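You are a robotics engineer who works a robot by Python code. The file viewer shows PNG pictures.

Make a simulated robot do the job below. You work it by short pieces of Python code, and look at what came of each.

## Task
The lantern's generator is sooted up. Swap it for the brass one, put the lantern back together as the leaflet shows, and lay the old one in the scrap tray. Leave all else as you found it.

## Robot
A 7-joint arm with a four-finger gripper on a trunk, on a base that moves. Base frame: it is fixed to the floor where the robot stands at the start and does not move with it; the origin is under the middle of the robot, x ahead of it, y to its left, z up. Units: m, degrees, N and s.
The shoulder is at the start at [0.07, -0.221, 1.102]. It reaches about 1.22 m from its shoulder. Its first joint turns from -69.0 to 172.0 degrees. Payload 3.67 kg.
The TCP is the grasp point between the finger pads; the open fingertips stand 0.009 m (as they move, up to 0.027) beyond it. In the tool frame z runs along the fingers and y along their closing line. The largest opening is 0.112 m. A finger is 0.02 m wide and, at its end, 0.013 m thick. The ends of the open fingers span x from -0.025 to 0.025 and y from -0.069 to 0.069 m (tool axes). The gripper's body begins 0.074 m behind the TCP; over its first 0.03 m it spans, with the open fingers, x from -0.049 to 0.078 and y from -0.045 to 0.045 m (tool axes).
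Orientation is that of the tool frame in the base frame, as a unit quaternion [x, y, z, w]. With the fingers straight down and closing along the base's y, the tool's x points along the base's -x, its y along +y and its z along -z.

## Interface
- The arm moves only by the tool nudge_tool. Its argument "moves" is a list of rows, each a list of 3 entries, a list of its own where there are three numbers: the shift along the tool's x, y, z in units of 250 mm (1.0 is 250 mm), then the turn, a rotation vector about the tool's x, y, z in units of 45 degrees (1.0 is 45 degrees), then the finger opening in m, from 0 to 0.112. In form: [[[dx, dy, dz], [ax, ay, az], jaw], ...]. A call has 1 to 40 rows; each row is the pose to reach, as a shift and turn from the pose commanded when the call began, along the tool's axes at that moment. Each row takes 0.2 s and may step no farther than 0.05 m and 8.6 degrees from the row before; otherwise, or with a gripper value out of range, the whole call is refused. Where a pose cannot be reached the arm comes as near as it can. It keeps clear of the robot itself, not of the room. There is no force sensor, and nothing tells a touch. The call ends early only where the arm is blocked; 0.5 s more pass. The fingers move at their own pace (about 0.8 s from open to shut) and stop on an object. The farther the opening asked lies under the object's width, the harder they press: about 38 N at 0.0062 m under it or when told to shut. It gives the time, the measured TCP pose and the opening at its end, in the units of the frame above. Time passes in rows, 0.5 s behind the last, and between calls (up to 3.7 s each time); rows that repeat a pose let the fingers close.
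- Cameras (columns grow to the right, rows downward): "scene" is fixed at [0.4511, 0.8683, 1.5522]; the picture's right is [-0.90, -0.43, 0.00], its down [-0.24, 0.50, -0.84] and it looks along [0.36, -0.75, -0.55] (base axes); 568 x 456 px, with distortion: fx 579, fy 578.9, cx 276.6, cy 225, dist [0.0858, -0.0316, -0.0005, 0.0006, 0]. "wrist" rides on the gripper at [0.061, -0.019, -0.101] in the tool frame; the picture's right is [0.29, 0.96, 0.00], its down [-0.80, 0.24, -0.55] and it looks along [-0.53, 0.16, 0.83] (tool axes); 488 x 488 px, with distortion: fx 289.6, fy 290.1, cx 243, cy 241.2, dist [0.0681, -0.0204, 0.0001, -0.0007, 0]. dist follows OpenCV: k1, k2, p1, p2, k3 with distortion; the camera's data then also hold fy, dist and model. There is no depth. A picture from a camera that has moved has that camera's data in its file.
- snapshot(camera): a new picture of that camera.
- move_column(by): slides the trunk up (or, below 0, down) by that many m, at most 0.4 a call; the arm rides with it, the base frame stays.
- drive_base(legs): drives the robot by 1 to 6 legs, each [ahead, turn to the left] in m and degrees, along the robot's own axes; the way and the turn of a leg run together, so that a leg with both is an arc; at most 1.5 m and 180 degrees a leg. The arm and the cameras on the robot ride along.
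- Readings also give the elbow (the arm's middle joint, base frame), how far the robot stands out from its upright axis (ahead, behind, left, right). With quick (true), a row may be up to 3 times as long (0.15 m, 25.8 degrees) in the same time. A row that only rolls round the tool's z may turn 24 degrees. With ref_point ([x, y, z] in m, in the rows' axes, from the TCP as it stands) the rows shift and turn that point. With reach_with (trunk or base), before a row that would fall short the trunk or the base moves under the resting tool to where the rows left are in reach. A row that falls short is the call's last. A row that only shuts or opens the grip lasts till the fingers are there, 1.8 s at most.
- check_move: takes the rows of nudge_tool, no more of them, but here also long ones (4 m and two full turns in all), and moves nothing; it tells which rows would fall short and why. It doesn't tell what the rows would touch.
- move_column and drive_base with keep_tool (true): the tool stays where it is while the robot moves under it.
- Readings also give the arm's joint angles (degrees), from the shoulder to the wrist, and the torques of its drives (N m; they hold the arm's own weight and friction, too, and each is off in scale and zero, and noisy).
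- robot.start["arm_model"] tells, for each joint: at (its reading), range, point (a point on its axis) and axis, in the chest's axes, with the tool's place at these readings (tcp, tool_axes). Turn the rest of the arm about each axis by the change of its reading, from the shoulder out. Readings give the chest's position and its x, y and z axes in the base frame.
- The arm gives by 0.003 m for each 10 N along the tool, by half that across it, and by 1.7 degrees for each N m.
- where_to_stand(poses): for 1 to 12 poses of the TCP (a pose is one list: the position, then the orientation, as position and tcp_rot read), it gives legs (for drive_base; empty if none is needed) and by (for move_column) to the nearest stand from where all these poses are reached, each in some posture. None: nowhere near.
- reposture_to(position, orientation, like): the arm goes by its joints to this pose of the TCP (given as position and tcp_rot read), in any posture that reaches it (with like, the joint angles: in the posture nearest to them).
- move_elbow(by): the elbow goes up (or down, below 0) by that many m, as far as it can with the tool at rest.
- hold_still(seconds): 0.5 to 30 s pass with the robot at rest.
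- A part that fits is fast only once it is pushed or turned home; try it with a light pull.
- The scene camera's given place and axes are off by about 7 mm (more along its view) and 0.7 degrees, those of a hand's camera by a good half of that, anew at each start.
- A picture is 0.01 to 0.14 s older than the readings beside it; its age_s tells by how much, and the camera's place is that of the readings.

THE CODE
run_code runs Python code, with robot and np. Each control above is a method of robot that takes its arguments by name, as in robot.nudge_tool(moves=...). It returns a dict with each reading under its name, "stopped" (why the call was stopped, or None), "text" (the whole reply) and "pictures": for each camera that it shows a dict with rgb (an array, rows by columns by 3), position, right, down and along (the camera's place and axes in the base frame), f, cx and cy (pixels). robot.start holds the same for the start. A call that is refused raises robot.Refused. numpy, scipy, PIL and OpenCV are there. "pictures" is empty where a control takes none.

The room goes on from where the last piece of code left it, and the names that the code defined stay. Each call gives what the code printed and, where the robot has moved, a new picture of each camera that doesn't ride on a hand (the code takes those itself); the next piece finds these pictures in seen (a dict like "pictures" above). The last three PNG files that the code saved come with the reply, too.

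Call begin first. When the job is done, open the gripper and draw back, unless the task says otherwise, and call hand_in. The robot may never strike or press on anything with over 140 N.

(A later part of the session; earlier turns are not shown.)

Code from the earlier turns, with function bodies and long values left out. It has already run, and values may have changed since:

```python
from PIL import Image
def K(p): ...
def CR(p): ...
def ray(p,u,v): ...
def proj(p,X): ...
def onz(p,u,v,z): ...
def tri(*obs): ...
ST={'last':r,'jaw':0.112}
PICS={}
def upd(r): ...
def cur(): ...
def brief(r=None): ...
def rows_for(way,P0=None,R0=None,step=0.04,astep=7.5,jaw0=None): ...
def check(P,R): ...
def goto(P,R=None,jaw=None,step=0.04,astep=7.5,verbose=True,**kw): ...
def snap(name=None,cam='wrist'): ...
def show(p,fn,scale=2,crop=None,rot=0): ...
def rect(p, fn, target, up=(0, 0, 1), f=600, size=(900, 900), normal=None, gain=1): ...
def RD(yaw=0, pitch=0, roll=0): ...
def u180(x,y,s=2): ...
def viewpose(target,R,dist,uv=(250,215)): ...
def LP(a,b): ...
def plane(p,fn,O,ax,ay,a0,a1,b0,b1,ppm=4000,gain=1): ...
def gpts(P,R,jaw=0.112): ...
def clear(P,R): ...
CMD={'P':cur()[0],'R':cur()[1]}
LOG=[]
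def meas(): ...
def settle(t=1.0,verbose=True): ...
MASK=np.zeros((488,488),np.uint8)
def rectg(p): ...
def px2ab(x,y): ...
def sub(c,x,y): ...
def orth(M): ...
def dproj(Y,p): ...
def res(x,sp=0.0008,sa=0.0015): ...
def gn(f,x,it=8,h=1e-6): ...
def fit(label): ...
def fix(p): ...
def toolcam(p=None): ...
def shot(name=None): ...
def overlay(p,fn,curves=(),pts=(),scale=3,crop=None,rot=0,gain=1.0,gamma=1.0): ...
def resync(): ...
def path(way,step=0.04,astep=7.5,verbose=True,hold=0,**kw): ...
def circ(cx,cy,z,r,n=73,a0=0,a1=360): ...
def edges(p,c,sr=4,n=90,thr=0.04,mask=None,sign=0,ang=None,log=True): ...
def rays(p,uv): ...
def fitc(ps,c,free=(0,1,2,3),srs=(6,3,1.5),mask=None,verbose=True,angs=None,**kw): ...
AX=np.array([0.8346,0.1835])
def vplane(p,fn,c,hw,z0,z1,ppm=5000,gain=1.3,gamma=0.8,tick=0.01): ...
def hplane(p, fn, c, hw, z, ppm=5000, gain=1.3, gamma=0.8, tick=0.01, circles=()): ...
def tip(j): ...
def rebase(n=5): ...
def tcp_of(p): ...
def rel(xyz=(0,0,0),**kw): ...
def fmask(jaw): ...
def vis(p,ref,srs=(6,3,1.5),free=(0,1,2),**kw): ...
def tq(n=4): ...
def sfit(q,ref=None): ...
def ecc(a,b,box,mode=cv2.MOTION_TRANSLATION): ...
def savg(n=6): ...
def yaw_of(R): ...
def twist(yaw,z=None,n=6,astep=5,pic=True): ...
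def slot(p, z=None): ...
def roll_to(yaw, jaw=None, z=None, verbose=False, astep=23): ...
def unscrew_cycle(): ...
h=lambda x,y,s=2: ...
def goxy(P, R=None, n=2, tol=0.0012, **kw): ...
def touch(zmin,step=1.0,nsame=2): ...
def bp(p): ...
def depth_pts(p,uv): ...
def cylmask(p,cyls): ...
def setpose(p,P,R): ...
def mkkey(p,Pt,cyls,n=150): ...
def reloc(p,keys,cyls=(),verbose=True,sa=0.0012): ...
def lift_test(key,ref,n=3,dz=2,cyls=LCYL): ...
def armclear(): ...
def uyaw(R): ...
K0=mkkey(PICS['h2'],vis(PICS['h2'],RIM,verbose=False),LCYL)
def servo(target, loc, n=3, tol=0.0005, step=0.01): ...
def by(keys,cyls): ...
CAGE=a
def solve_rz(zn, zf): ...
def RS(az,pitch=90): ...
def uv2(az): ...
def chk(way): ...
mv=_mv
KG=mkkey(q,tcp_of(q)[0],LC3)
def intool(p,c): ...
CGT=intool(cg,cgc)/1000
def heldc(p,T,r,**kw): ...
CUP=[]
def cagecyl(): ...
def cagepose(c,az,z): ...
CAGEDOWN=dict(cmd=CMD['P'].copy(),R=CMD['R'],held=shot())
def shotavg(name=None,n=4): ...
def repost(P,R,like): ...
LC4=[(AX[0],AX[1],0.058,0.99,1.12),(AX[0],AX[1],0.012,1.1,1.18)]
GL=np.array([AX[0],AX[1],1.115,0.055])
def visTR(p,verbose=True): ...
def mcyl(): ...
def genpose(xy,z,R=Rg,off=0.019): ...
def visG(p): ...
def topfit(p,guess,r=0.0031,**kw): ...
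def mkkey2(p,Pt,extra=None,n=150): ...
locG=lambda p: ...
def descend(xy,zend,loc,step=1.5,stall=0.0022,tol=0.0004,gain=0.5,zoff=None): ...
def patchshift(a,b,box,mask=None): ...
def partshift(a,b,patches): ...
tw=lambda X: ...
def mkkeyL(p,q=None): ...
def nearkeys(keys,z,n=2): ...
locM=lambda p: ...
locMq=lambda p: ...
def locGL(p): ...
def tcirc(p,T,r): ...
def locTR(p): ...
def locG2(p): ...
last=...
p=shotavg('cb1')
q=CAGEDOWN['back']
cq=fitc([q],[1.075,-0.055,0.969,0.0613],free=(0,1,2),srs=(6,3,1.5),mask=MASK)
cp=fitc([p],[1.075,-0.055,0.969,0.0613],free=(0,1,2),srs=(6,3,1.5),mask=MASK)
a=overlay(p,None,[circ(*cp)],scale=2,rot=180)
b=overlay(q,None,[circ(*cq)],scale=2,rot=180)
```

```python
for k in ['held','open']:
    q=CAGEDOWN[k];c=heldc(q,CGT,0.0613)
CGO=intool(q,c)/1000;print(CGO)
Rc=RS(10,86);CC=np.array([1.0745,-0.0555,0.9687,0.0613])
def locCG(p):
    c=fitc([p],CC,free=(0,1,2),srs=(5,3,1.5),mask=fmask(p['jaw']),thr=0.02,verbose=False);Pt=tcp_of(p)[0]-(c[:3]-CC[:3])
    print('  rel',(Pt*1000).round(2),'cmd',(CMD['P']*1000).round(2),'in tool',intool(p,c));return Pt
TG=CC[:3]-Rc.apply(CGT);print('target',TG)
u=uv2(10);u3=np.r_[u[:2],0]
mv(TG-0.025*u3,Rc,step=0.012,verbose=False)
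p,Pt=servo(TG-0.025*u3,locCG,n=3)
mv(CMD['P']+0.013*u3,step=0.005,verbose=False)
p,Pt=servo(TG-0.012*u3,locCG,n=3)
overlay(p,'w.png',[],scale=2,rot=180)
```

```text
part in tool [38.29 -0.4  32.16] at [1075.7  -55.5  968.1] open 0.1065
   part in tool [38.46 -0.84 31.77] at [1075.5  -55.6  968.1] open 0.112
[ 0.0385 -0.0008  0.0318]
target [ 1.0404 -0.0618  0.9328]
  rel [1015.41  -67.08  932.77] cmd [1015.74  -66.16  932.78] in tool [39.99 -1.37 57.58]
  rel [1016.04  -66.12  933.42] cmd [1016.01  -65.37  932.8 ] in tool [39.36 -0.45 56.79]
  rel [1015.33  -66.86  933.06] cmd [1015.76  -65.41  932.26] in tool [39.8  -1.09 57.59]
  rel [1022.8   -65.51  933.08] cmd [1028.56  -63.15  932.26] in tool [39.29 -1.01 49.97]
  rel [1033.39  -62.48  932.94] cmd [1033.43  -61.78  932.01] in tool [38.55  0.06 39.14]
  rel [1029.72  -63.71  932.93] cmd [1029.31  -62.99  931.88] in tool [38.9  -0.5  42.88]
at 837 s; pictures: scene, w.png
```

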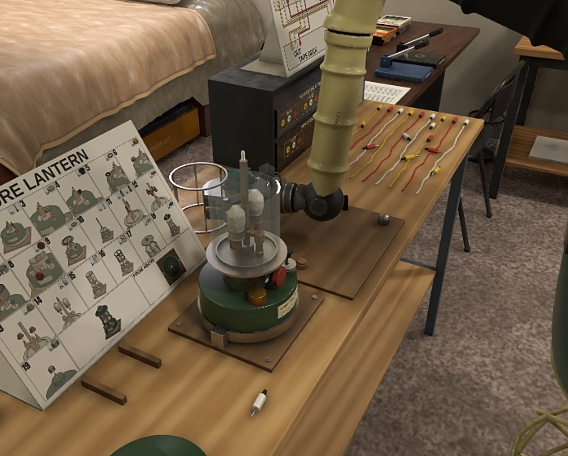

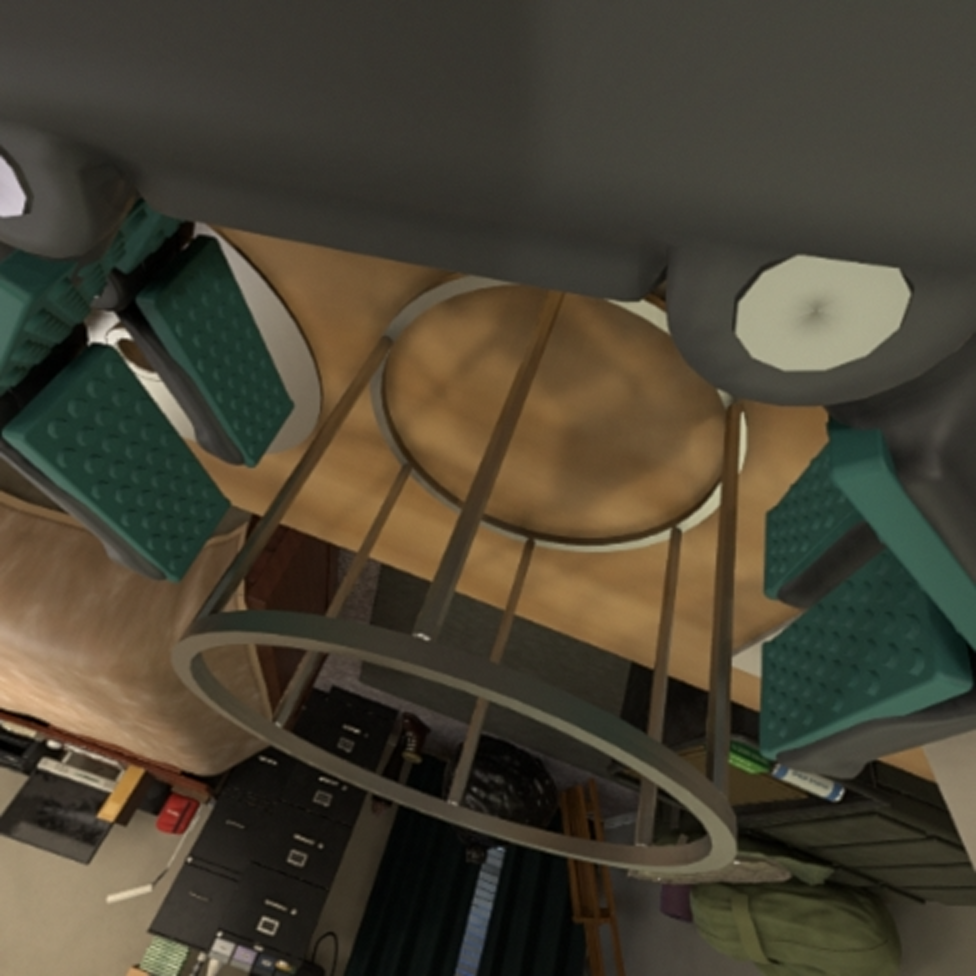

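```python
mv(CMD['P']+(TG-Pt)*np.array([1,1,0.5]),step=0.003,verbose=False)
p,Pt=servo(TG,locCG,n=3,tol=0.0007)
a=overlay(p,None,[],scale=2,rot=180);b=overlay(CAGEDOWN['open'],None,[],scale=2,rot=180);Image.fromarray(np.hstack([a,b])).save('w.png')
```

```text
rel [1039.55  -62.44  932.31] cmd [1039.95  -61.09  931.81] in tool [38.79 -0.8  32.99]
  rel [1040.43  -61.24  932.97] cmd [1040.63  -60.56  932.21] in tool [38.01  0.19 32.02]
at 840 s; pictures: scene, w.png
```

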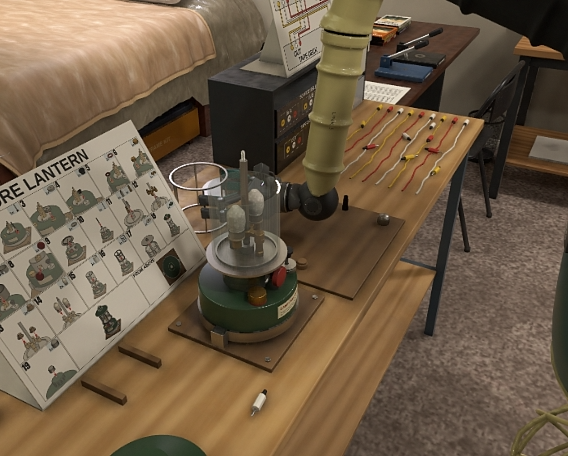

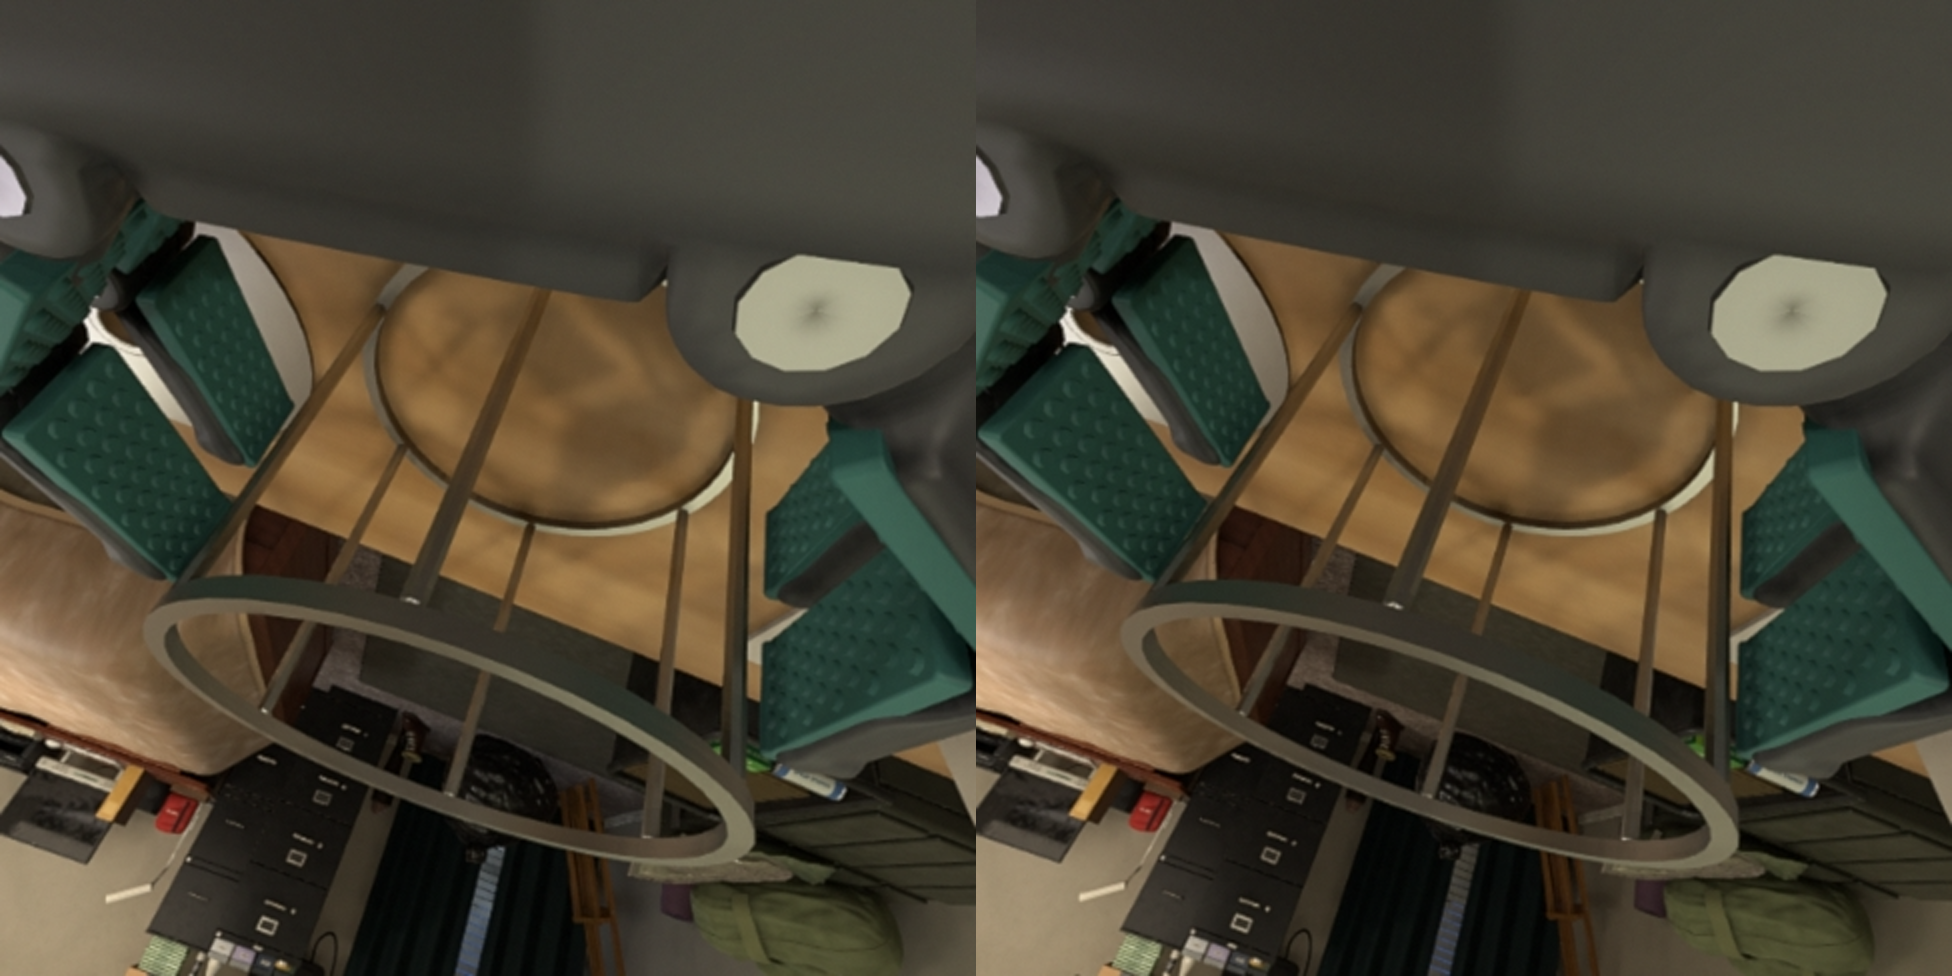

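```python
mv(jaw=0.101,hold=3);settle(0.5)
p=shotavg('cg2');heldc(p,CGT,0.0613)
rel((0,0,15),step=0.004);settle(0.5,False)
p=shotavg('cg3');c=heldc(p,CGT,0.0613)
CGB=np.array(CGT)+Rc.inv().apply([0,0,-0.1046+0.0004])
overlay(p,'w.png',[circ(*c),circ(c[0],c[1],c[2]-0.1046,0.0613)],scale=2,rot=180)
```

```text
cmd [ 1.0406 -0.0606  0.9322] err mm [ 1.5  0.1 -0.1] deg [ 0.01  0.07 -0.26] open 0.1063 J6,7 [-80.8, -8.6] tq [44.1, -1.88, 1.8, -2.34, 0.57, -0.73, -0.25]
   settled err [ 1.5 -0.  -0.1] [ 0.01  0.07 -0.26] open 0.1063
   part in tool [37.75 -0.56 32.65] at [1074.5  -54.8  968.2] open 0.1063
cmd [ 1.0406 -0.0606  0.9472] err mm [ 0.2 -0.2  1.7] deg [ 0.01  0.07 -0.26] open 0.1063 J6,7 [-80.1, -8.8] tq [45.04, -3.11, 3.77, -3.62, 0.15, -1.77, -0.21]
   part in tool [37.75 -0.6  32.6 ] at [1074.7  -55.3  982.8] open 0.1063
at 843 s; pictures: scene, w.png
```

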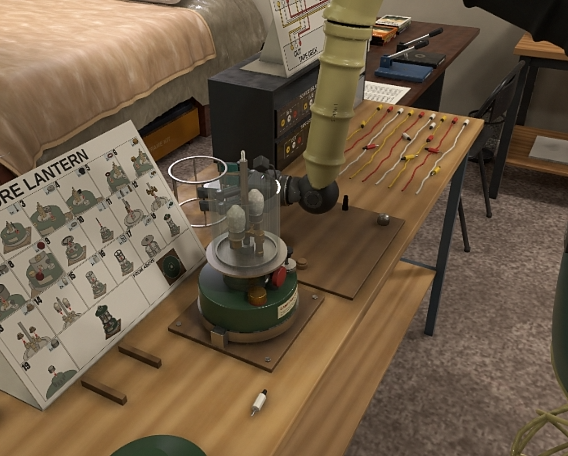

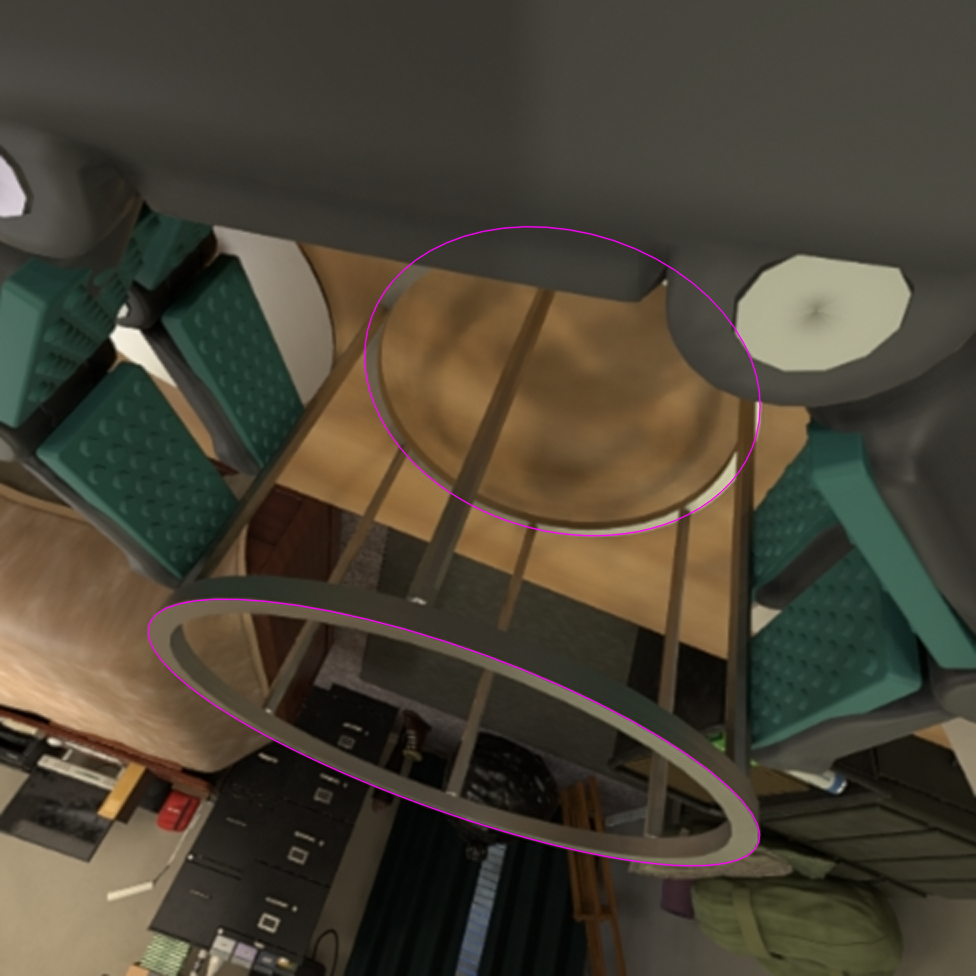

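```python
CGT2=np.array([37.75,-0.58,32.62])/1000
mv([CMD['P'][0],CMD['P'][1],1.05],step=0.02,verbose=False)
mv([CMD['P'][0],CMD['P'][1],1.285],step=0.035)
w=[cagepose([0.92,0.05],55,1.285),cagepose(AX,86.5,1.285)]
chk(w+[cagepose(AX,86.5,1.068)])
path([(P,R,0.101) for P,R in w],step=0.025,astep=5)
settle(0.6);print(ST['last']['joint angles']);armclear()
p=shotavg('cg4');c=heldc(p,CGT2,0.0613)
overlay(p,'w.png',[circ(*c),circ(c[0],c[1],c[2]-0.1046,0.0613),circ(*GL)],scale=2,rot=180)
```

```text
cmd [ 1.0406 -0.0606  1.285 ] err mm [-1.3 -2.9  0.3] deg [-0.07  0.06 -0.17] open 0.1063 J6,7 [-54.4, -5.8] tq [34.41, -7.88, 4.63, -10.0, 0.04, -1.7, -0.25]
every row is in reach
cmd [0.8325 0.1489 1.285 ] err mm [ 0.   0.  -0.6] deg [ 0.04  0.04 -0.12] open 0.1063 J6,7 [-59.7, 32.2] tq [33.65, -9.95, 10.99, -8.26, 1.31, -1.27, -0.28]
   settled err [-1.1  1.5 -0.1] [-0.12  0.12  0.4 ] open 0.1063
[148.8, 26.0, 13.1, 122.3, 75.2, -60.1, 32.5]
elbow [ 0.5522 -0.2636  1.6522] forearm axis to lantern 0.255
   part in tool [37.65 -0.4  32.93] at [ 833.4  184.7 1320.2] open 0.1063
at 852 s; pictures: scene, w.png
```

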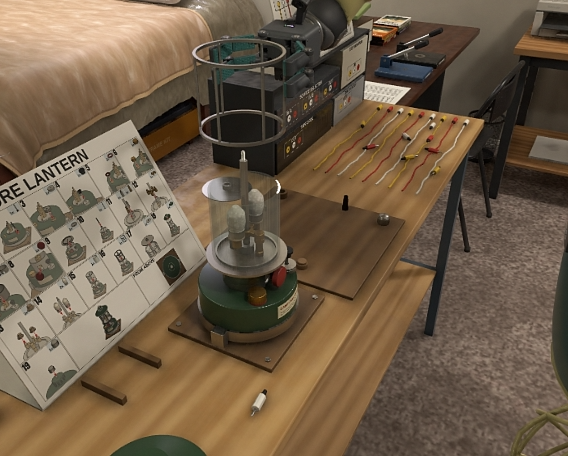

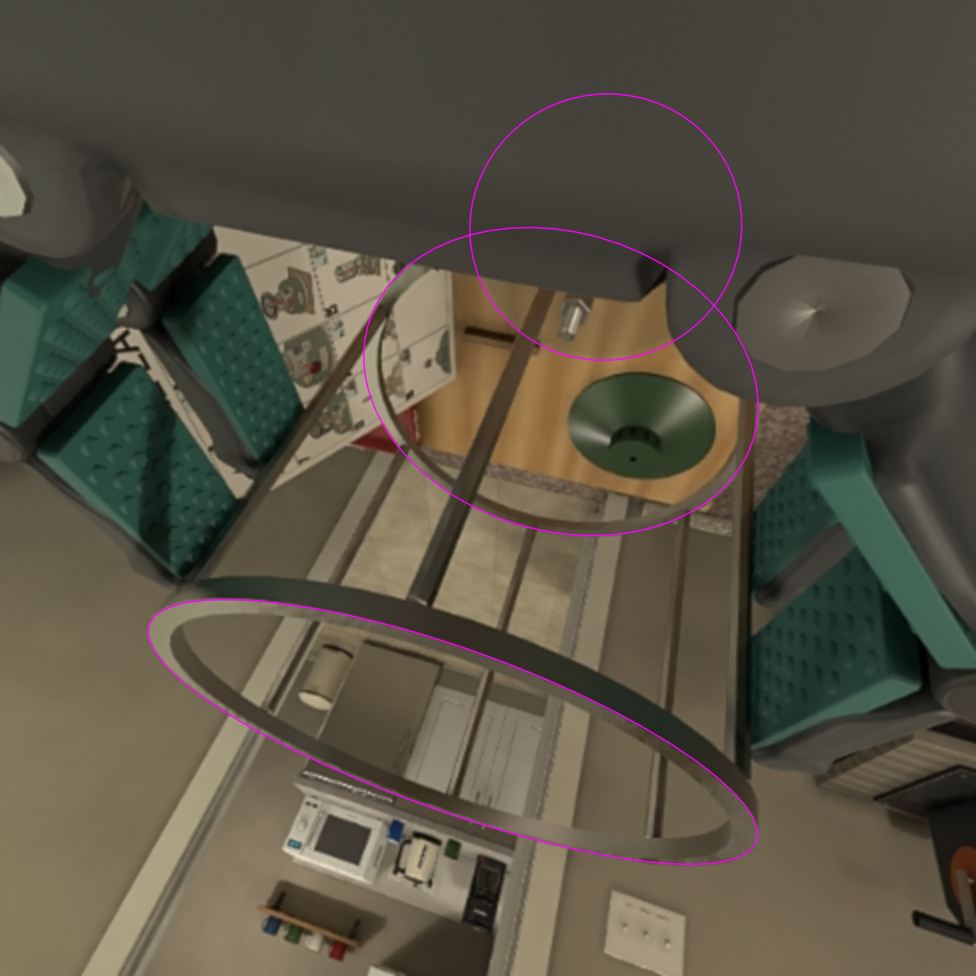

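```python
mv([CMD['P'][0],CMD['P'][1],1.2228],step=0.015,verbose=False);settle(0.6)
p=shotavg('cg5');q=reloc(p,[KG,K0],LC4)
for o in CUP[-3:]: reloc(o,[KG,K0],LC4);heldc(o,CGT,0.0613)
c=heldc(q,CGT2,0.0613)
a=overlay(q,None,[circ(c[0],c[1],c[2]-0.1046,0.0613),circ(*GL)],scale=4,rot=180,crop=(90,200,330,400));o=reloc(CUP[-2],[KG,K0],LC4)
b=overlay(o,None,[circ(*GL)],scale=4,rot=180,crop=(90,200,330,400));Image.fromarray(np.hstack([a,b])).save('w.png')
```

```text
settled err [-0.3 -1.   0.4] [-0.12  0.12  0.17] open 0.1063
  reloc n 17 med 0.15 tcp [ 832.92  148.49 1222.13] sd [0.47 0.35 0.53] cmd [ 832.48  148.86 1222.8 ] tilt [0.01 0.09 0.23]
  reloc n 19 med 0.15 tcp [ 832.47  148.72 1181.58] sd [0.39 0.3  0.5 ] cmd [ 831.8   147.57 1182.78] tilt [ 0.26  0.01 -0.37]
   part in tool [38.24 -0.29 32.17] at [ 833.2  183.  1217.3] open 0.1065
  reloc n 20 med 0.13 tcp [ 832.07  149.49 1221.73] sd [0.41 0.3  0.5 ] cmd [ 832.66  147.93 1222.78] tilt [ 0.18  0.03 -0.4 ]
   part in tool [38.31 -0.33 32.14] at [ 834.2  184.1 1257.8] open 0.1065
  reloc n 30 med 0.12 tcp [ 832.7   149.55 1261.09] sd [0.44 0.31 0.43] cmd [ 832.66  147.93 1262.78] tilt [ 0.19  0.01 -0.34]
   part in tool [38.24 -0.3  32.19] at [ 834.8  183.6 1297.5] open 0.1065
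   part in tool [37.15  0.38 33.95] at [ 835.4  184.9 1256.8] open 0.1063
  reloc n 20 med 0.13 tcp [ 832.07  149.49 1221.73] sd [0.41 0.3  0.5 ] cmd [ 832.66  147.93 1222.78] tilt [ 0.18  0.03 -0.4 ]
at 854 s; pictures: scene, w.png
```

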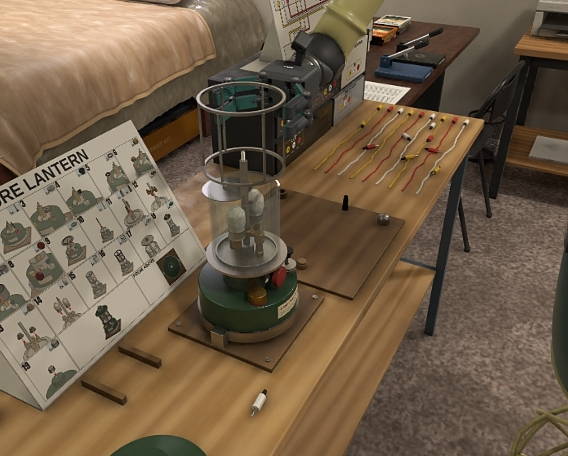

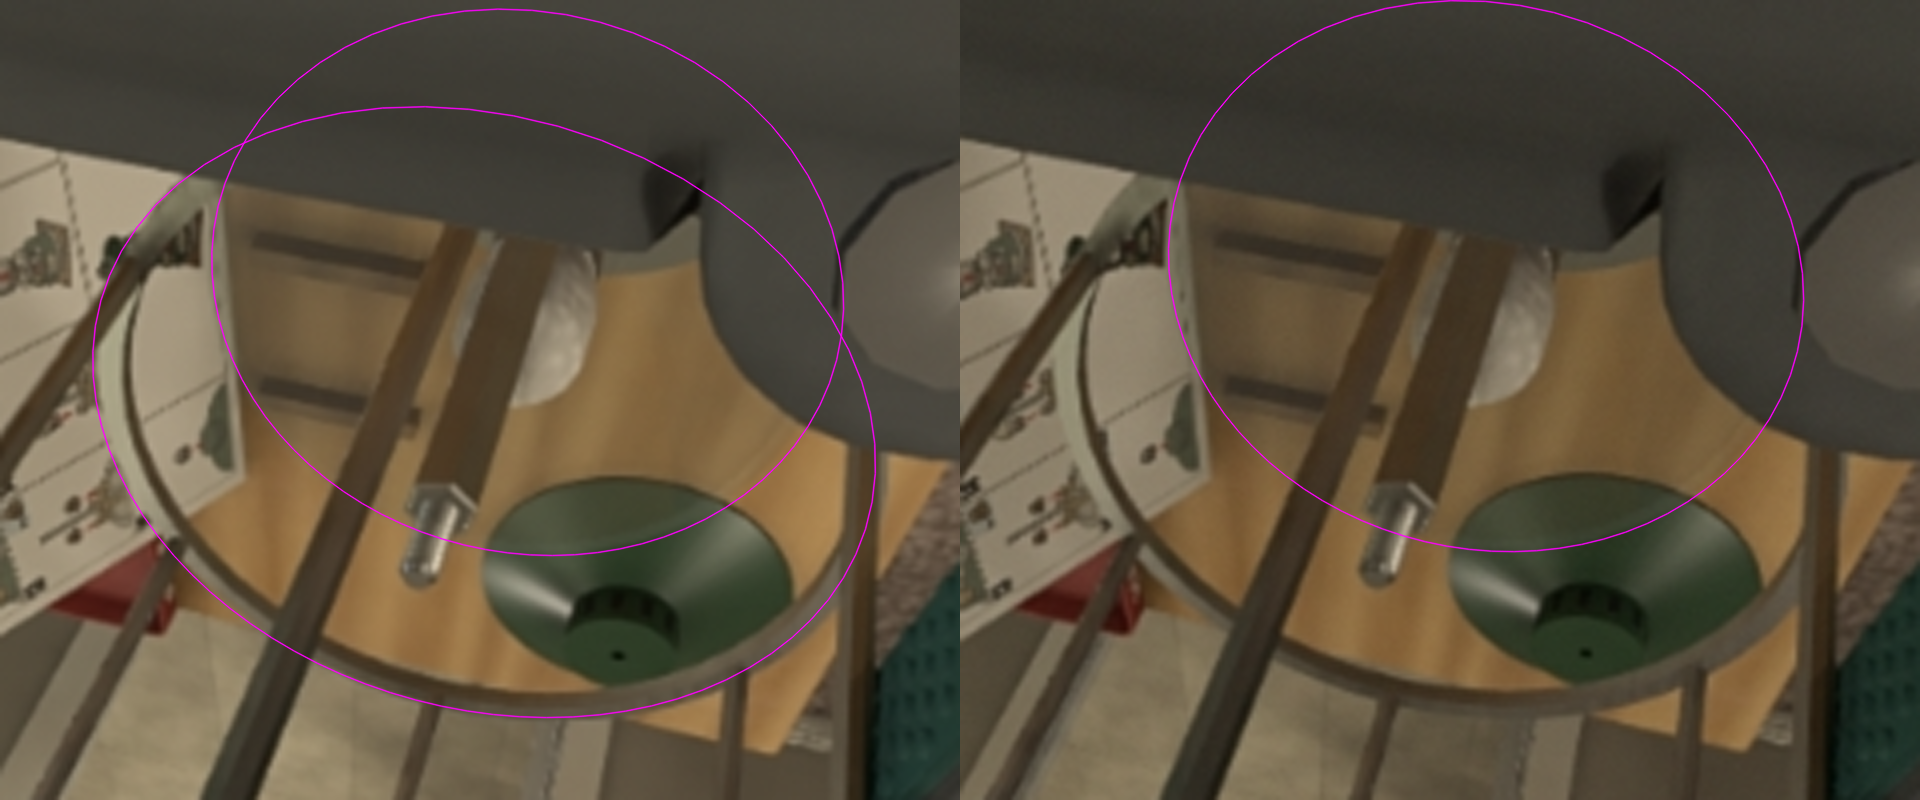

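```python
def tring(p,T,r,dz=0):
    P,R=tcp_of(p);R0=RS(0,86);t=np.radians(np.linspace(0,360,121));return P+R.apply(np.array(T)+R0.inv().apply(np.c_[r*np.cos(t),r*np.sin(t),0*t+dz]))
ims=[]
for k in ['cg3','cg5']:
    o=PICS[k];heldc(o,CGT2,0.0613,srs=(1.5,1.0),thr=0.01)
    ims.append(overlay(o,None,[tring(o,CGT2,0.0613),tring(o,CGT2,0.0613,-0.1046)],scale=3,rot=180,crop=(90,40,430,380),gamma=0.7))
Image.fromarray(np.hstack(ims)).save('w.png')
```

```text
part in tool [37.75 -0.6  32.61] at [1074.7  -55.3  982.8] open 0.1063
   part in tool [37.17  0.35 33.92] at [ 834.3  184.8 1256.6] open 0.1063
at 854 s; pictures: none, as the robot has not moved
```

```python
import os;print(os.getcwd())
Image.fromarray(np.hstack(ims)).save('cmp1.png')
```

```text
/workdir/runs/start0
at 854 s; pictures: none, as the robot has not moved
```

View /workdir/runs/start0/cmp1.png

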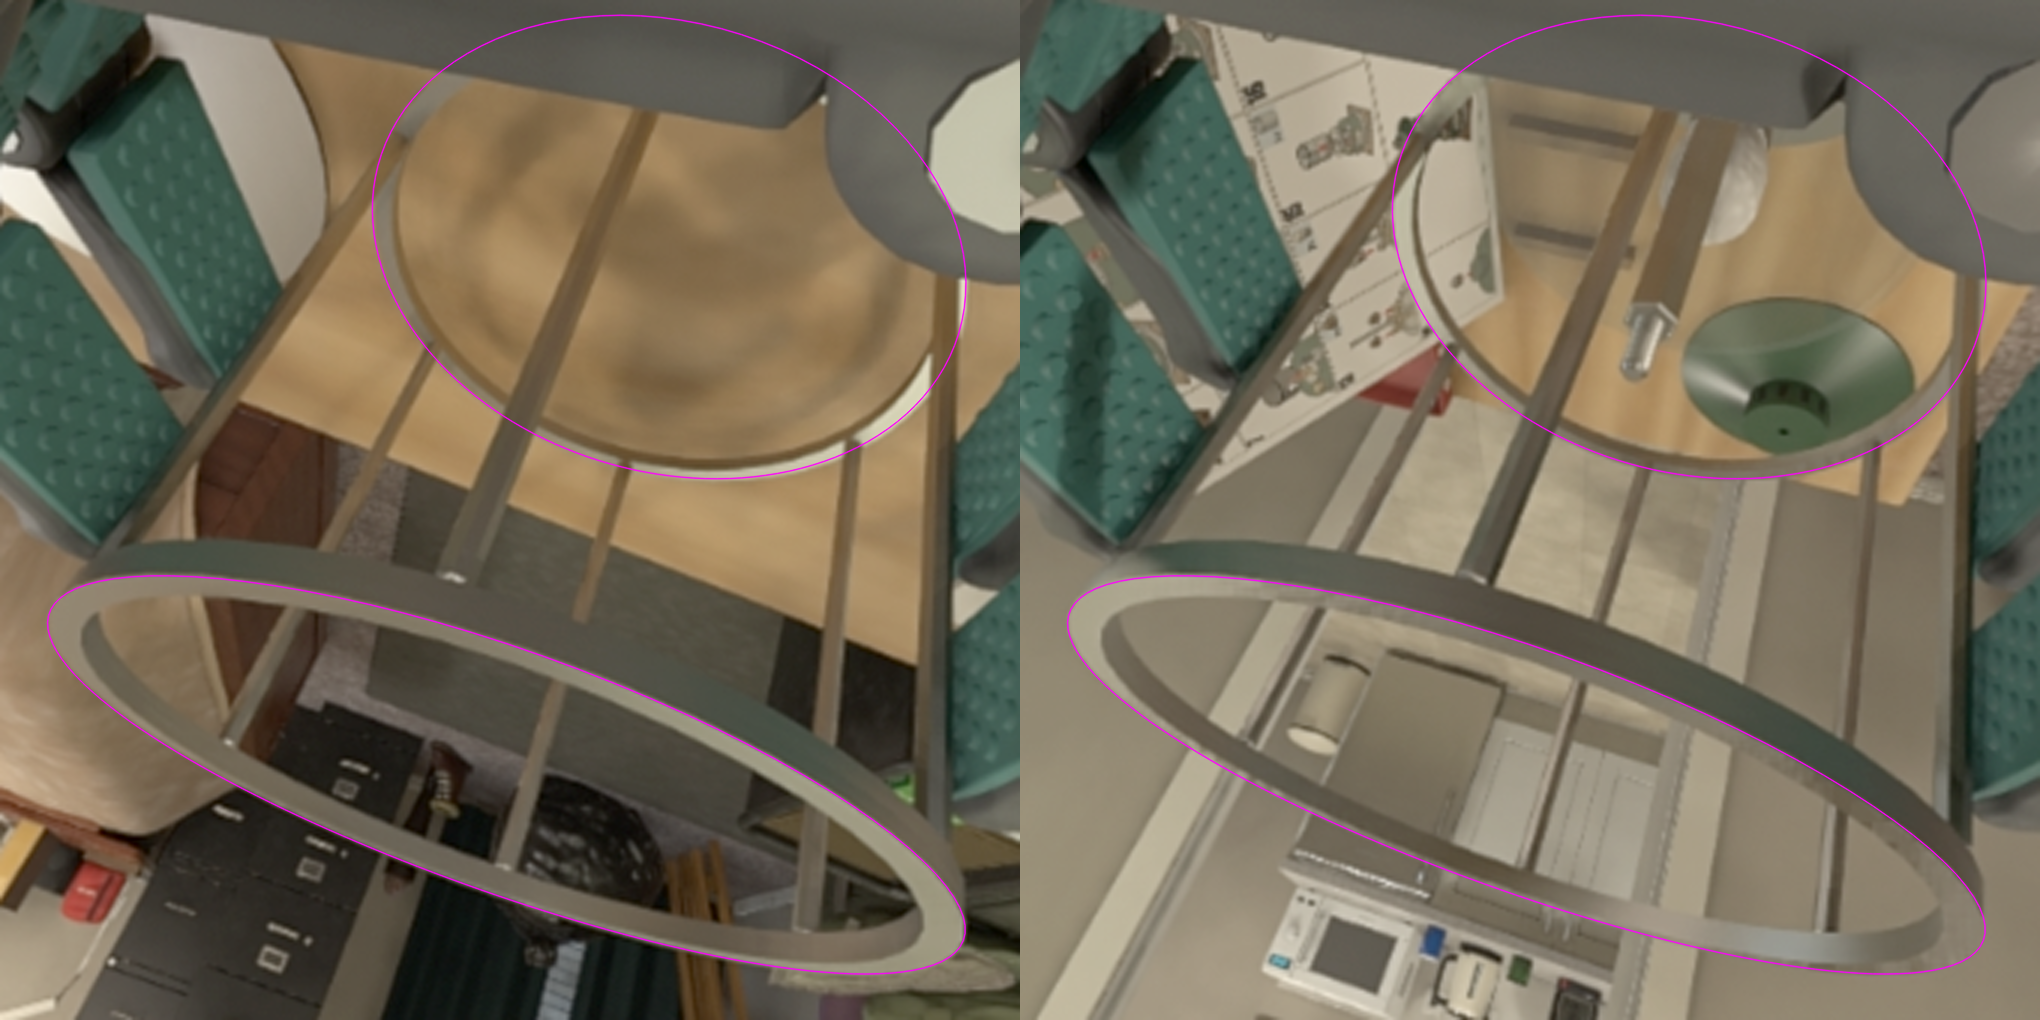

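```python
Rl=RS(86.5,86);GC=np.array([0.8349,0.1837])
CXY=GC-Rl.apply(CGT2)[:2];print(CXY, 'bottom below TCP',0.1046-Rl.apply(CGT2)[2]+0.004)
def locC(p):
    q=reloc(p,[KG,K0],LC4);P,R=tcp_of(q);b=tring(q,CGT2,0.0613,-0.1046)[:-1].mean(0);t=P+R.apply(CGT2)
    print('     bottom ring',(b*1000).round(1),'top',(t*1000).round(1));return P
mv([CMD['P'][0],CMD['P'][1],1.197],step=0.008,verbose=False)
p,Pt=servo([CXY[0],CXY[1],1.196],locC,n=3,tol=0.0006)
p=shotavg('cg6');q=reloc(p,[KG,K0],LC4)
cg=fitc([q],[GC[0],GC[1],1.115,0.055],free=(0,1),srs=(2,1.2),mask=fmask(0.104),thr=0.006)
a=overlay(q,'w3.png',[tring(q,CGT2,0.0572,-0.1046),circ(GC[0],GC[1],1.115,0.055)],scale=5,rot=180,crop=(90,200,330,400),gamma=0.7)
b=overlay(q,'w4.png',[],scale=5,rot=180,crop=(90,200,330,400),gamma=0.7)
```

```text
[0.8333 0.1486] bottom below TCP 0.073217413276225
  reloc n 13 med 0.10 tcp [ 832.46  148.66 1197.72] sd [0.45 0.35 0.55] cmd [ 832.48  148.86 1197.  ] tilt [-0.02  0.06  0.2 ]
     bottom ring [ 833.8  183.8 1128.5] top [ 833.9  183.8 1233.1]
  reloc n 13 med 0.11 tcp [ 832.52  149.11 1196.29] sd [0.44 0.34 0.54] cmd [ 833.22  148.77 1195.54] tilt [-0.09  0.06  0.14]
     bottom ring [ 833.9  184.1 1127. ] top [ 834.   184.3 1231.6]
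  reloc n 17 med 0.11 tcp [ 834.29  147.88 1196.02] sd [0.42 0.32 0.52] cmd [ 833.91  148.3  1195.29] tilt [-0.06  0.15  0.13]
     bottom ring [ 835.6  183.  1126.8] top [ 835.9  183.1 1231.4]
  reloc n 17 med 0.10 tcp [ 834.31  147.88 1196.02] sd [0.42 0.33 0.52] cmd [ 833.91  148.3  1195.29] tilt [-0.06  0.15  0.14]
circle [ 835.67  184.15 1115.     55.  ] n [34] med px 0.27
at 857 s; pictures: scene, w3.png, w4.png
```

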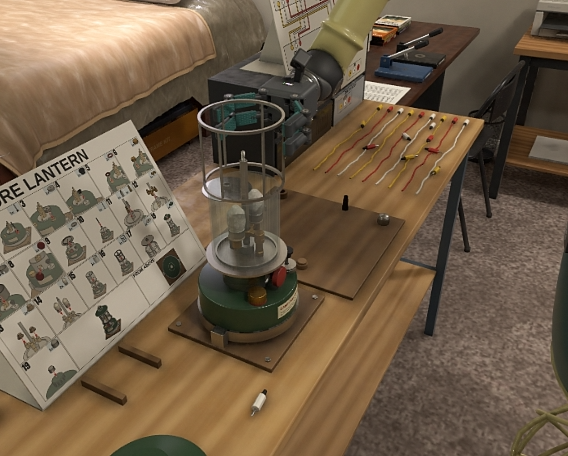

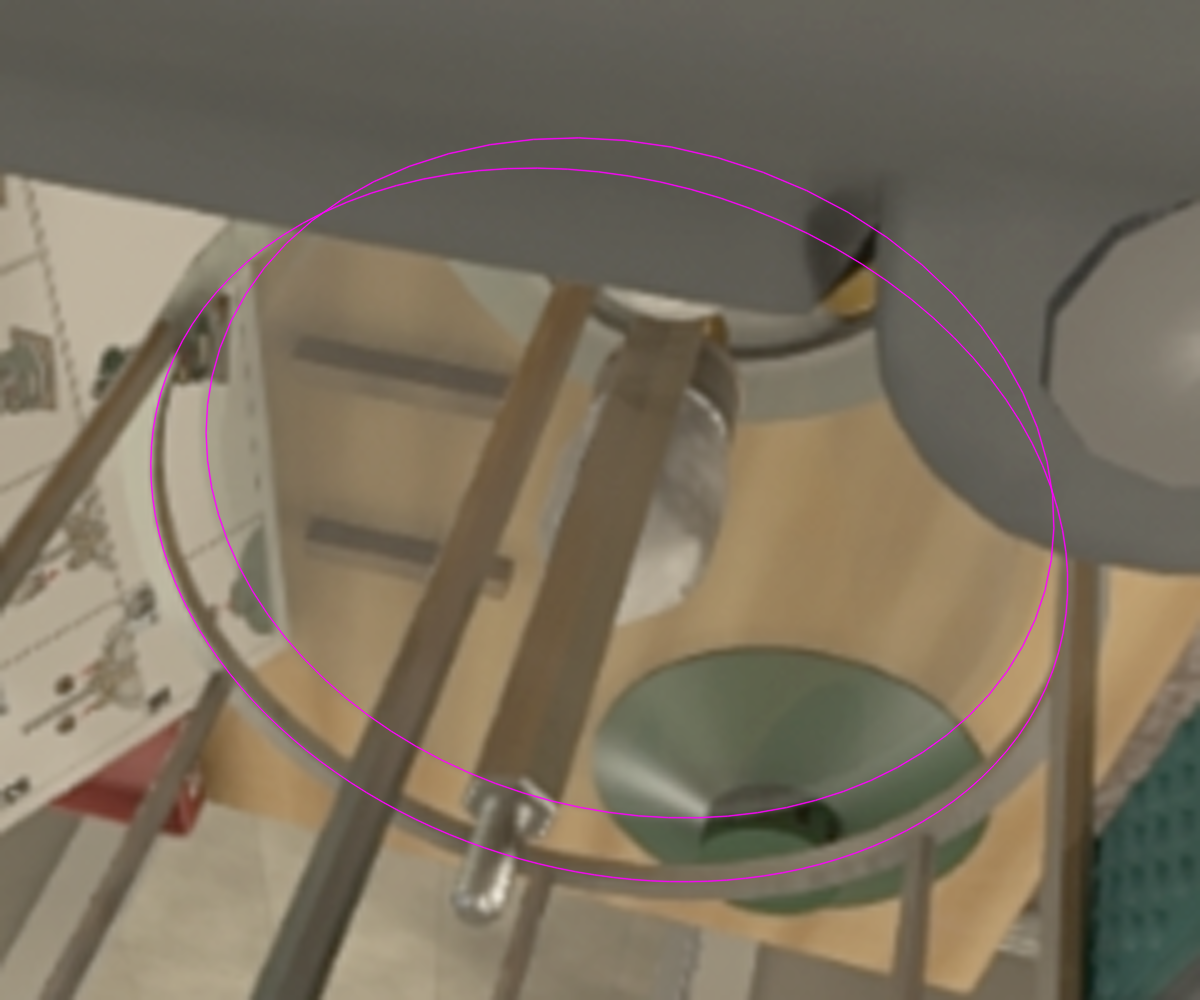

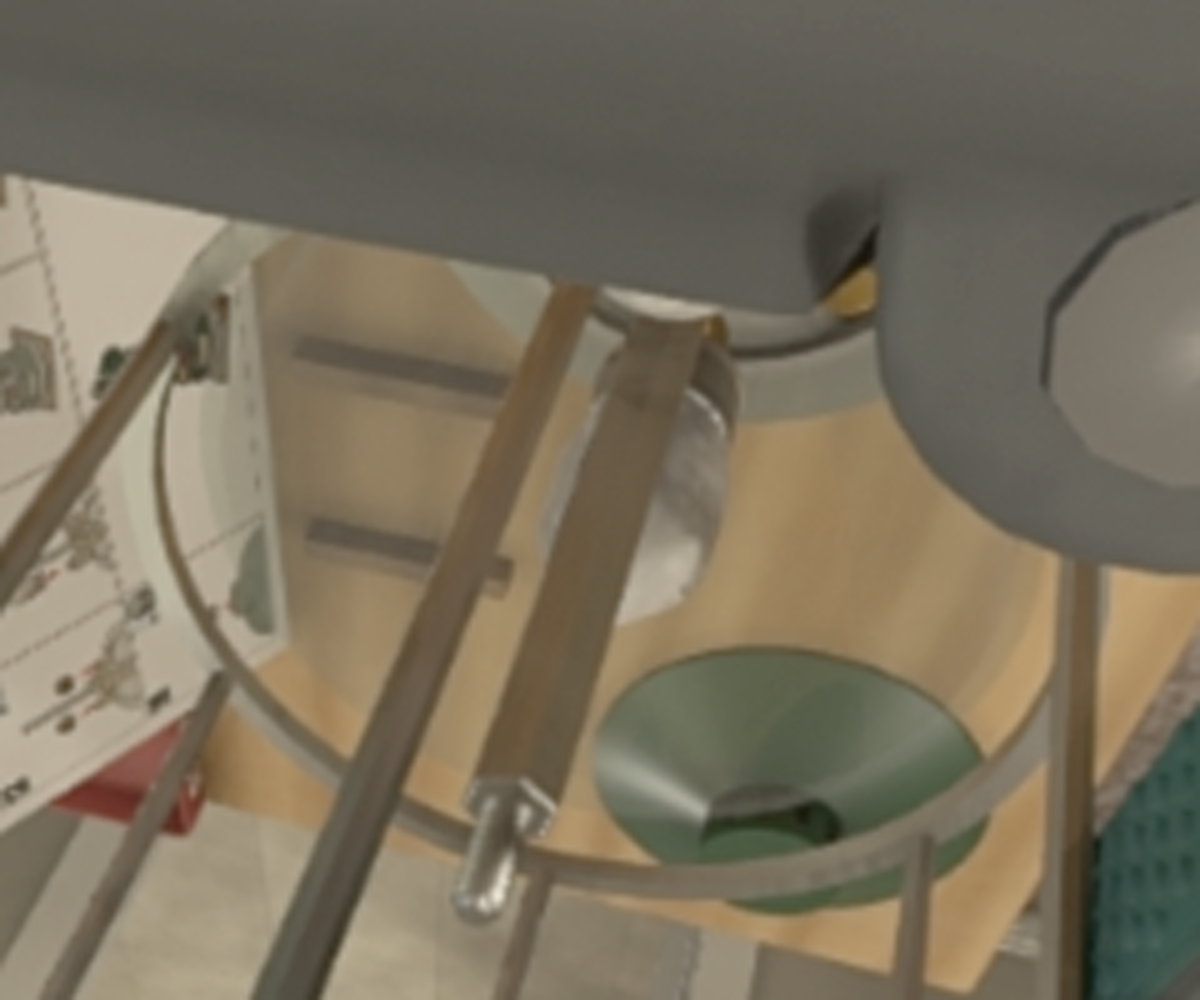

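```python
CXY=np.array([0.8335,0.1487])
ok,p,Pt=descend(CXY,1.177,locC,step=2.0,stall=0.0025)
print(ok,Pt,ST['last']['joint torques'])
q=reloc(p,[KG,K0],LC4)
overlay(q,'w.png',[tring(q,CGT2,0.0613),tring(q,CGT2,0.0613,-0.1046)],scale=3,rot=180,crop=(90,40,430,380),gamma=0.7);
```

```text
reloc n 17 med 0.09 tcp [ 834.33  147.88 1196.  ] sd [0.42 0.32 0.52] cmd [ 833.91  148.3  1195.29] tilt [-0.06  0.15  0.14]
     bottom ring [ 835.6  183.  1126.7] top [ 835.9  183.1 1231.3]
  reloc n 13 med 0.10 tcp [ 834.23  148.5  1193.31] sd [0.43 0.34 0.54] cmd [ 833.5   148.71 1193.29] tilt [-0.02  0.04  0.21]
     bottom ring [ 835.6  183.6 1124.1] top [ 835.7  183.7 1228.7]
  reloc n 14 med 0.10 tcp [ 833.54  149.19 1191.74] sd [0.42 0.33 0.53] cmd [ 833.13  148.71 1191.29] tilt [-0.07  0.03  0.17]
     bottom ring [ 835.   184.3 1122.5] top [ 835.   184.4 1227.1]
  reloc n 14 med 0.12 tcp [ 834.04  148.49 1188.81] sd [0.43 0.34 0.53] cmd [ 833.13  148.47 1189.29] tilt [0.06 0.04 0.21]
     bottom ring [ 835.4  183.7 1119.6] top [ 835.5  183.6 1224.2]
  reloc n 13 med 0.13 tcp [ 833.27  148.65 1187.93] sd [0.44 0.35 0.54] cmd [ 832.86  148.47 1187.29] tilt [-0.03  0.05  0.23]
     bottom ring [ 834.6  183.8 1118.7] top [ 834.7  183.8 1223.3]
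  reloc n 13 med 0.12 tcp [ 832.54  148.9  1185.48] sd [0.44 0.35 0.54] cmd [ 832.86  148.47 1185.29] tilt [-0.05  0.05  0.13]
     bottom ring [ 834.   184.  1116.2] top [ 834.1  184.1 1220.8]
  reloc n 12 med 0.11 tcp [ 834.29  149.19 1181.99] sd [0.43 0.34 0.54] cmd [ 833.34  148.47 1183.29] tilt [0.07 0.08 0.24]
     bottom ring [ 835.6  184.4 1112.8] top [ 835.8  184.3 1217.4]
  reloc n 14 med 0.12 tcp [ 832.78  148.2  1180.77] sd [0.42 0.33 0.52] cmd [ 832.95  148.22 1181.29] tilt [-0.04  0.06  0.13]
     bottom ring [ 834.2  183.3 1111.5] top [ 834.3  183.4 1216.1]
  reloc n 13 med 0.14 tcp [ 833.55  148.35 1178.98] sd [0.34 0.31 0.46] cmd [ 833.31  148.47 1179.29] tilt [-0.02  0.05  0.25]
     bottom ring [ 834.9  183.5 1109.8] top [ 835.   183.5 1214.4]
  reloc n 15 med 0.10 tcp [ 833.97  148.24 1177.64] sd [0.31 0.29 0.44] cmd [ 833.31  148.47 1177.29] tilt [-0.07  0.04  0.23]
     bottom ring [ 835.4  183.3 1108.4] top [ 835.4  183.4 1213. ]
  reloc n 16 med 0.11 tcp [ 833.65  149.43 1175.19] sd [0.29 0.28 0.43] cmd [ 833.07  148.7  1175.29] tilt [-0.09  0.02  0.2 ]
     bottom ring [ 835.1  184.5 1105.9] top [ 835.1  184.6 1210.5]
True [0.8336 0.1494 1.1752] [37.43, -7.84, 10.2, -5.47, 0.94, -1.47, -0.33]
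  reloc n 16 med 0.11 tcp [ 833.65  149.43 1175.19] sd [0.29 0.28 0.43] cmd [ 833.07  148.7  1175.29] tilt [-0.09  0.02  0.2 ]
at 864 s; pictures: scene, w.png
```

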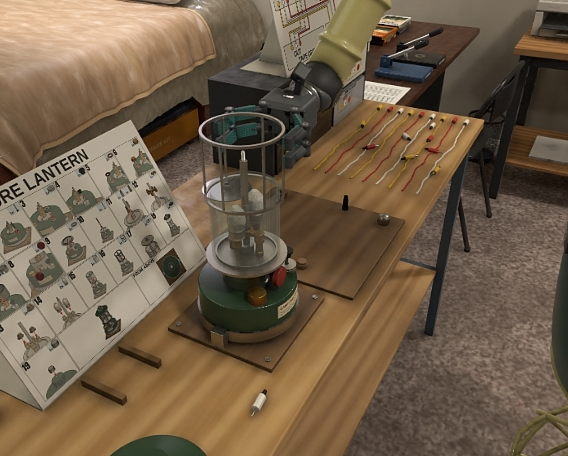

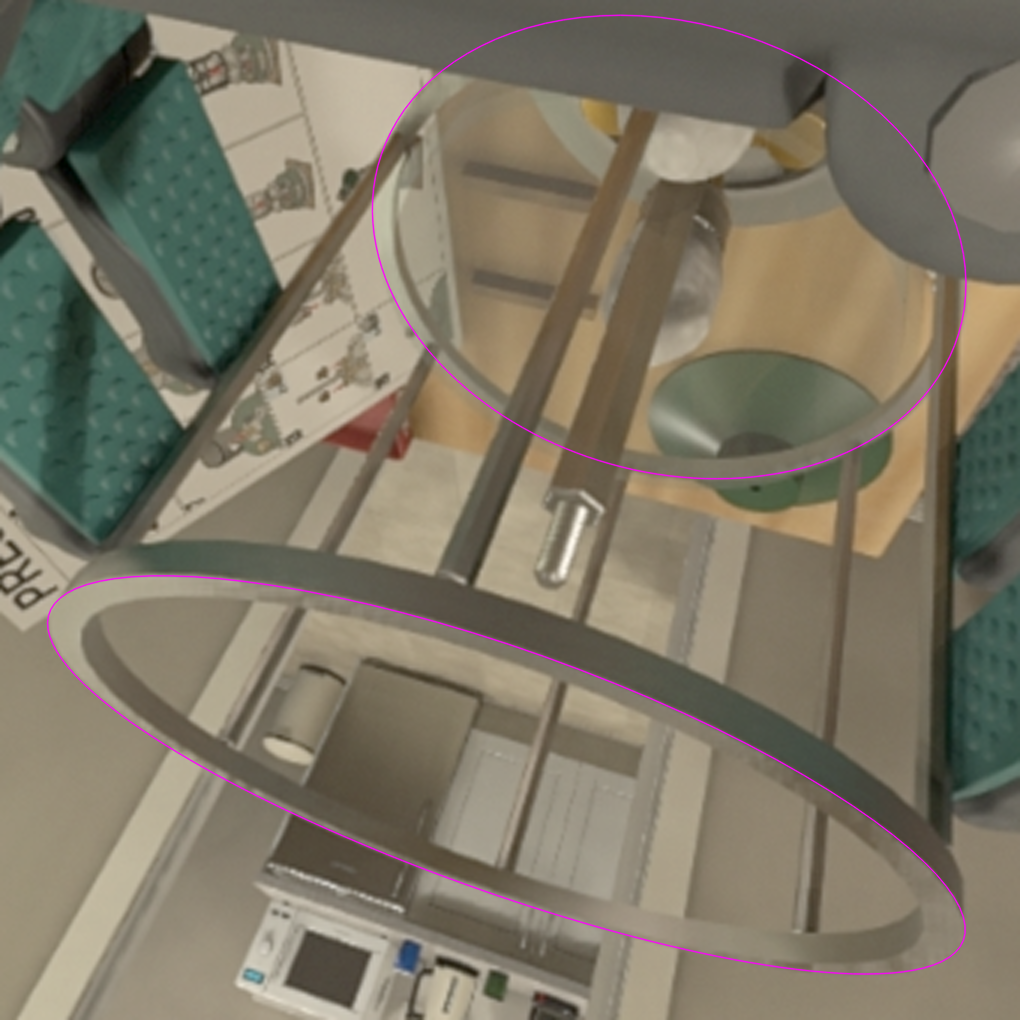

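```python
def locCq(p):
    q=reloc(p,[KG,K0],LC4,verbose=False);P,R=tcp_of(q);t=P+R.apply(CGT2)
    print('  top',(t*1000).round(1),'cmd',(CMD['P']*1000).round(1),'tq1',ST['last']['joint torques'][0]);return P
CXY=np.array([0.8333,0.1486])
ok,p,Pt=descend(CXY,1.094,locCq,step=5.5,stall=0.003)
print(ok)
if ok: ok,p,Pt=descend(CXY,1.0725,locCq,step=2.0,stall=0.0025)
print(ok,Pt)
q=reloc(p,[KG,K0],LC4)
overlay(q,'w.png',[tring(q,CGT2,0.0613),tring(q,CGT2,0.0613,-0.1046)],scale=3,rot=180,crop=(90,40,430,380),gamma=0.7);
```

```text
top [ 835.1  184.6 1210.5] cmd [ 833.1  148.7 1175.3] tq1 37.43
  top [ 835.2  184.5 1204.7] cmd [ 833.1  148.3 1169.8] tq1 37.57
  top [ 835.4  183.8 1199.4] cmd [ 832.8  147.9 1164.3] tq1 37.12
  top [ 835.3  183.6 1193.7] cmd [ 832.5  147.9 1158.8] tq1 37.95
  top [ 834.   183.4 1188.3] cmd [ 832.2  147.9 1153.3] tq1 37.57
  top [ 835.   184.2 1182.6] cmd [ 832.6  147.9 1147.8] tq1 37.82
  top [ 834.9  184.7 1177.1] cmd [ 832.6  147.7 1142.3] tq1 37.97
  top [ 835.5  182.4 1171.7] cmd [ 832.6  147.3 1136.8] tq1 37.97
  top [ 834.4  183.  1166.6] cmd [ 832.2  147.8 1131.3] tq1 38.8
  top [ 834.1  182.8 1161.7] cmd [ 832.2  148.1 1125.8] tq1 38.98
  top [ 834.4  183.8 1156.1] cmd [ 832.6  148.6 1120.3] tq1 38.2
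  top [ 834.5  184.2 1150.2] cmd [ 832.8  148.6 1114.8] tq1 38.01
  top [ 833.8  183.2 1144.8] cmd [ 832.8  148.6 1109.3] tq1 39.86
  top [ 834.5  184.3 1138.5] cmd [ 833.3  148.9 1103.8] tq1 39.82
  top [ 834.7  184.  1134.4] cmd [ 833.3  148.7 1098.3] tq1 39.88
  top [ 835.5  184.4 1127.8] cmd [ 833.3  148.7 1092.8] tq1 39.66
True
  top [ 835.5  184.5 1127.8] cmd [ 833.3  148.7 1092.8] tq1 39.66
  top [ 834.4  184.7 1125.1] cmd [ 832.9  148.3 1090.8] tq1 40.3
  top [ 834.8  184.  1124. ] cmd [ 832.9  147.9 1088.8] tq1 39.0
  top [ 834.3  183.2 1121.2] cmd [ 832.9  147.9 1086.8] tq1 40.84
  top [ 835.   183.9 1120.1] cmd [ 833.2  148.1 1084.8] tq1 39.63
  top [ 834.4  184.1 1118. ] cmd [ 833.2  148.1 1082.8] tq1 41.3
  top [ 834.6  184.  1114.9] cmd [ 833.2  148.1 1080.8] tq1 40.28
  top [ 834.8  183.7 1114.1] cmd [ 833.2  148.1 1078.8] tq1 38.81
  top [ 835.1  183.6 1112.3] cmd [ 833.2  148.1 1076.8] tq1 40.2
  top [ 834.9  183.9 1109.5] cmd [ 833.2  148.1 1074.8] tq1 40.59
  top [ 834.7  183.6 1107.8] cmd [ 833.2  148.1 1072.8] tq1 39.79
True [0.8332 0.1484 1.0725]
  reloc n 31 med 0.10 tcp [ 833.22  148.43 1072.45] sd [0.25 0.21 0.26] cmd [ 833.16  148.13 1072.79] tilt [-0.    0.09  0.26]
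at 880 s; pictures: scene, w.png
```

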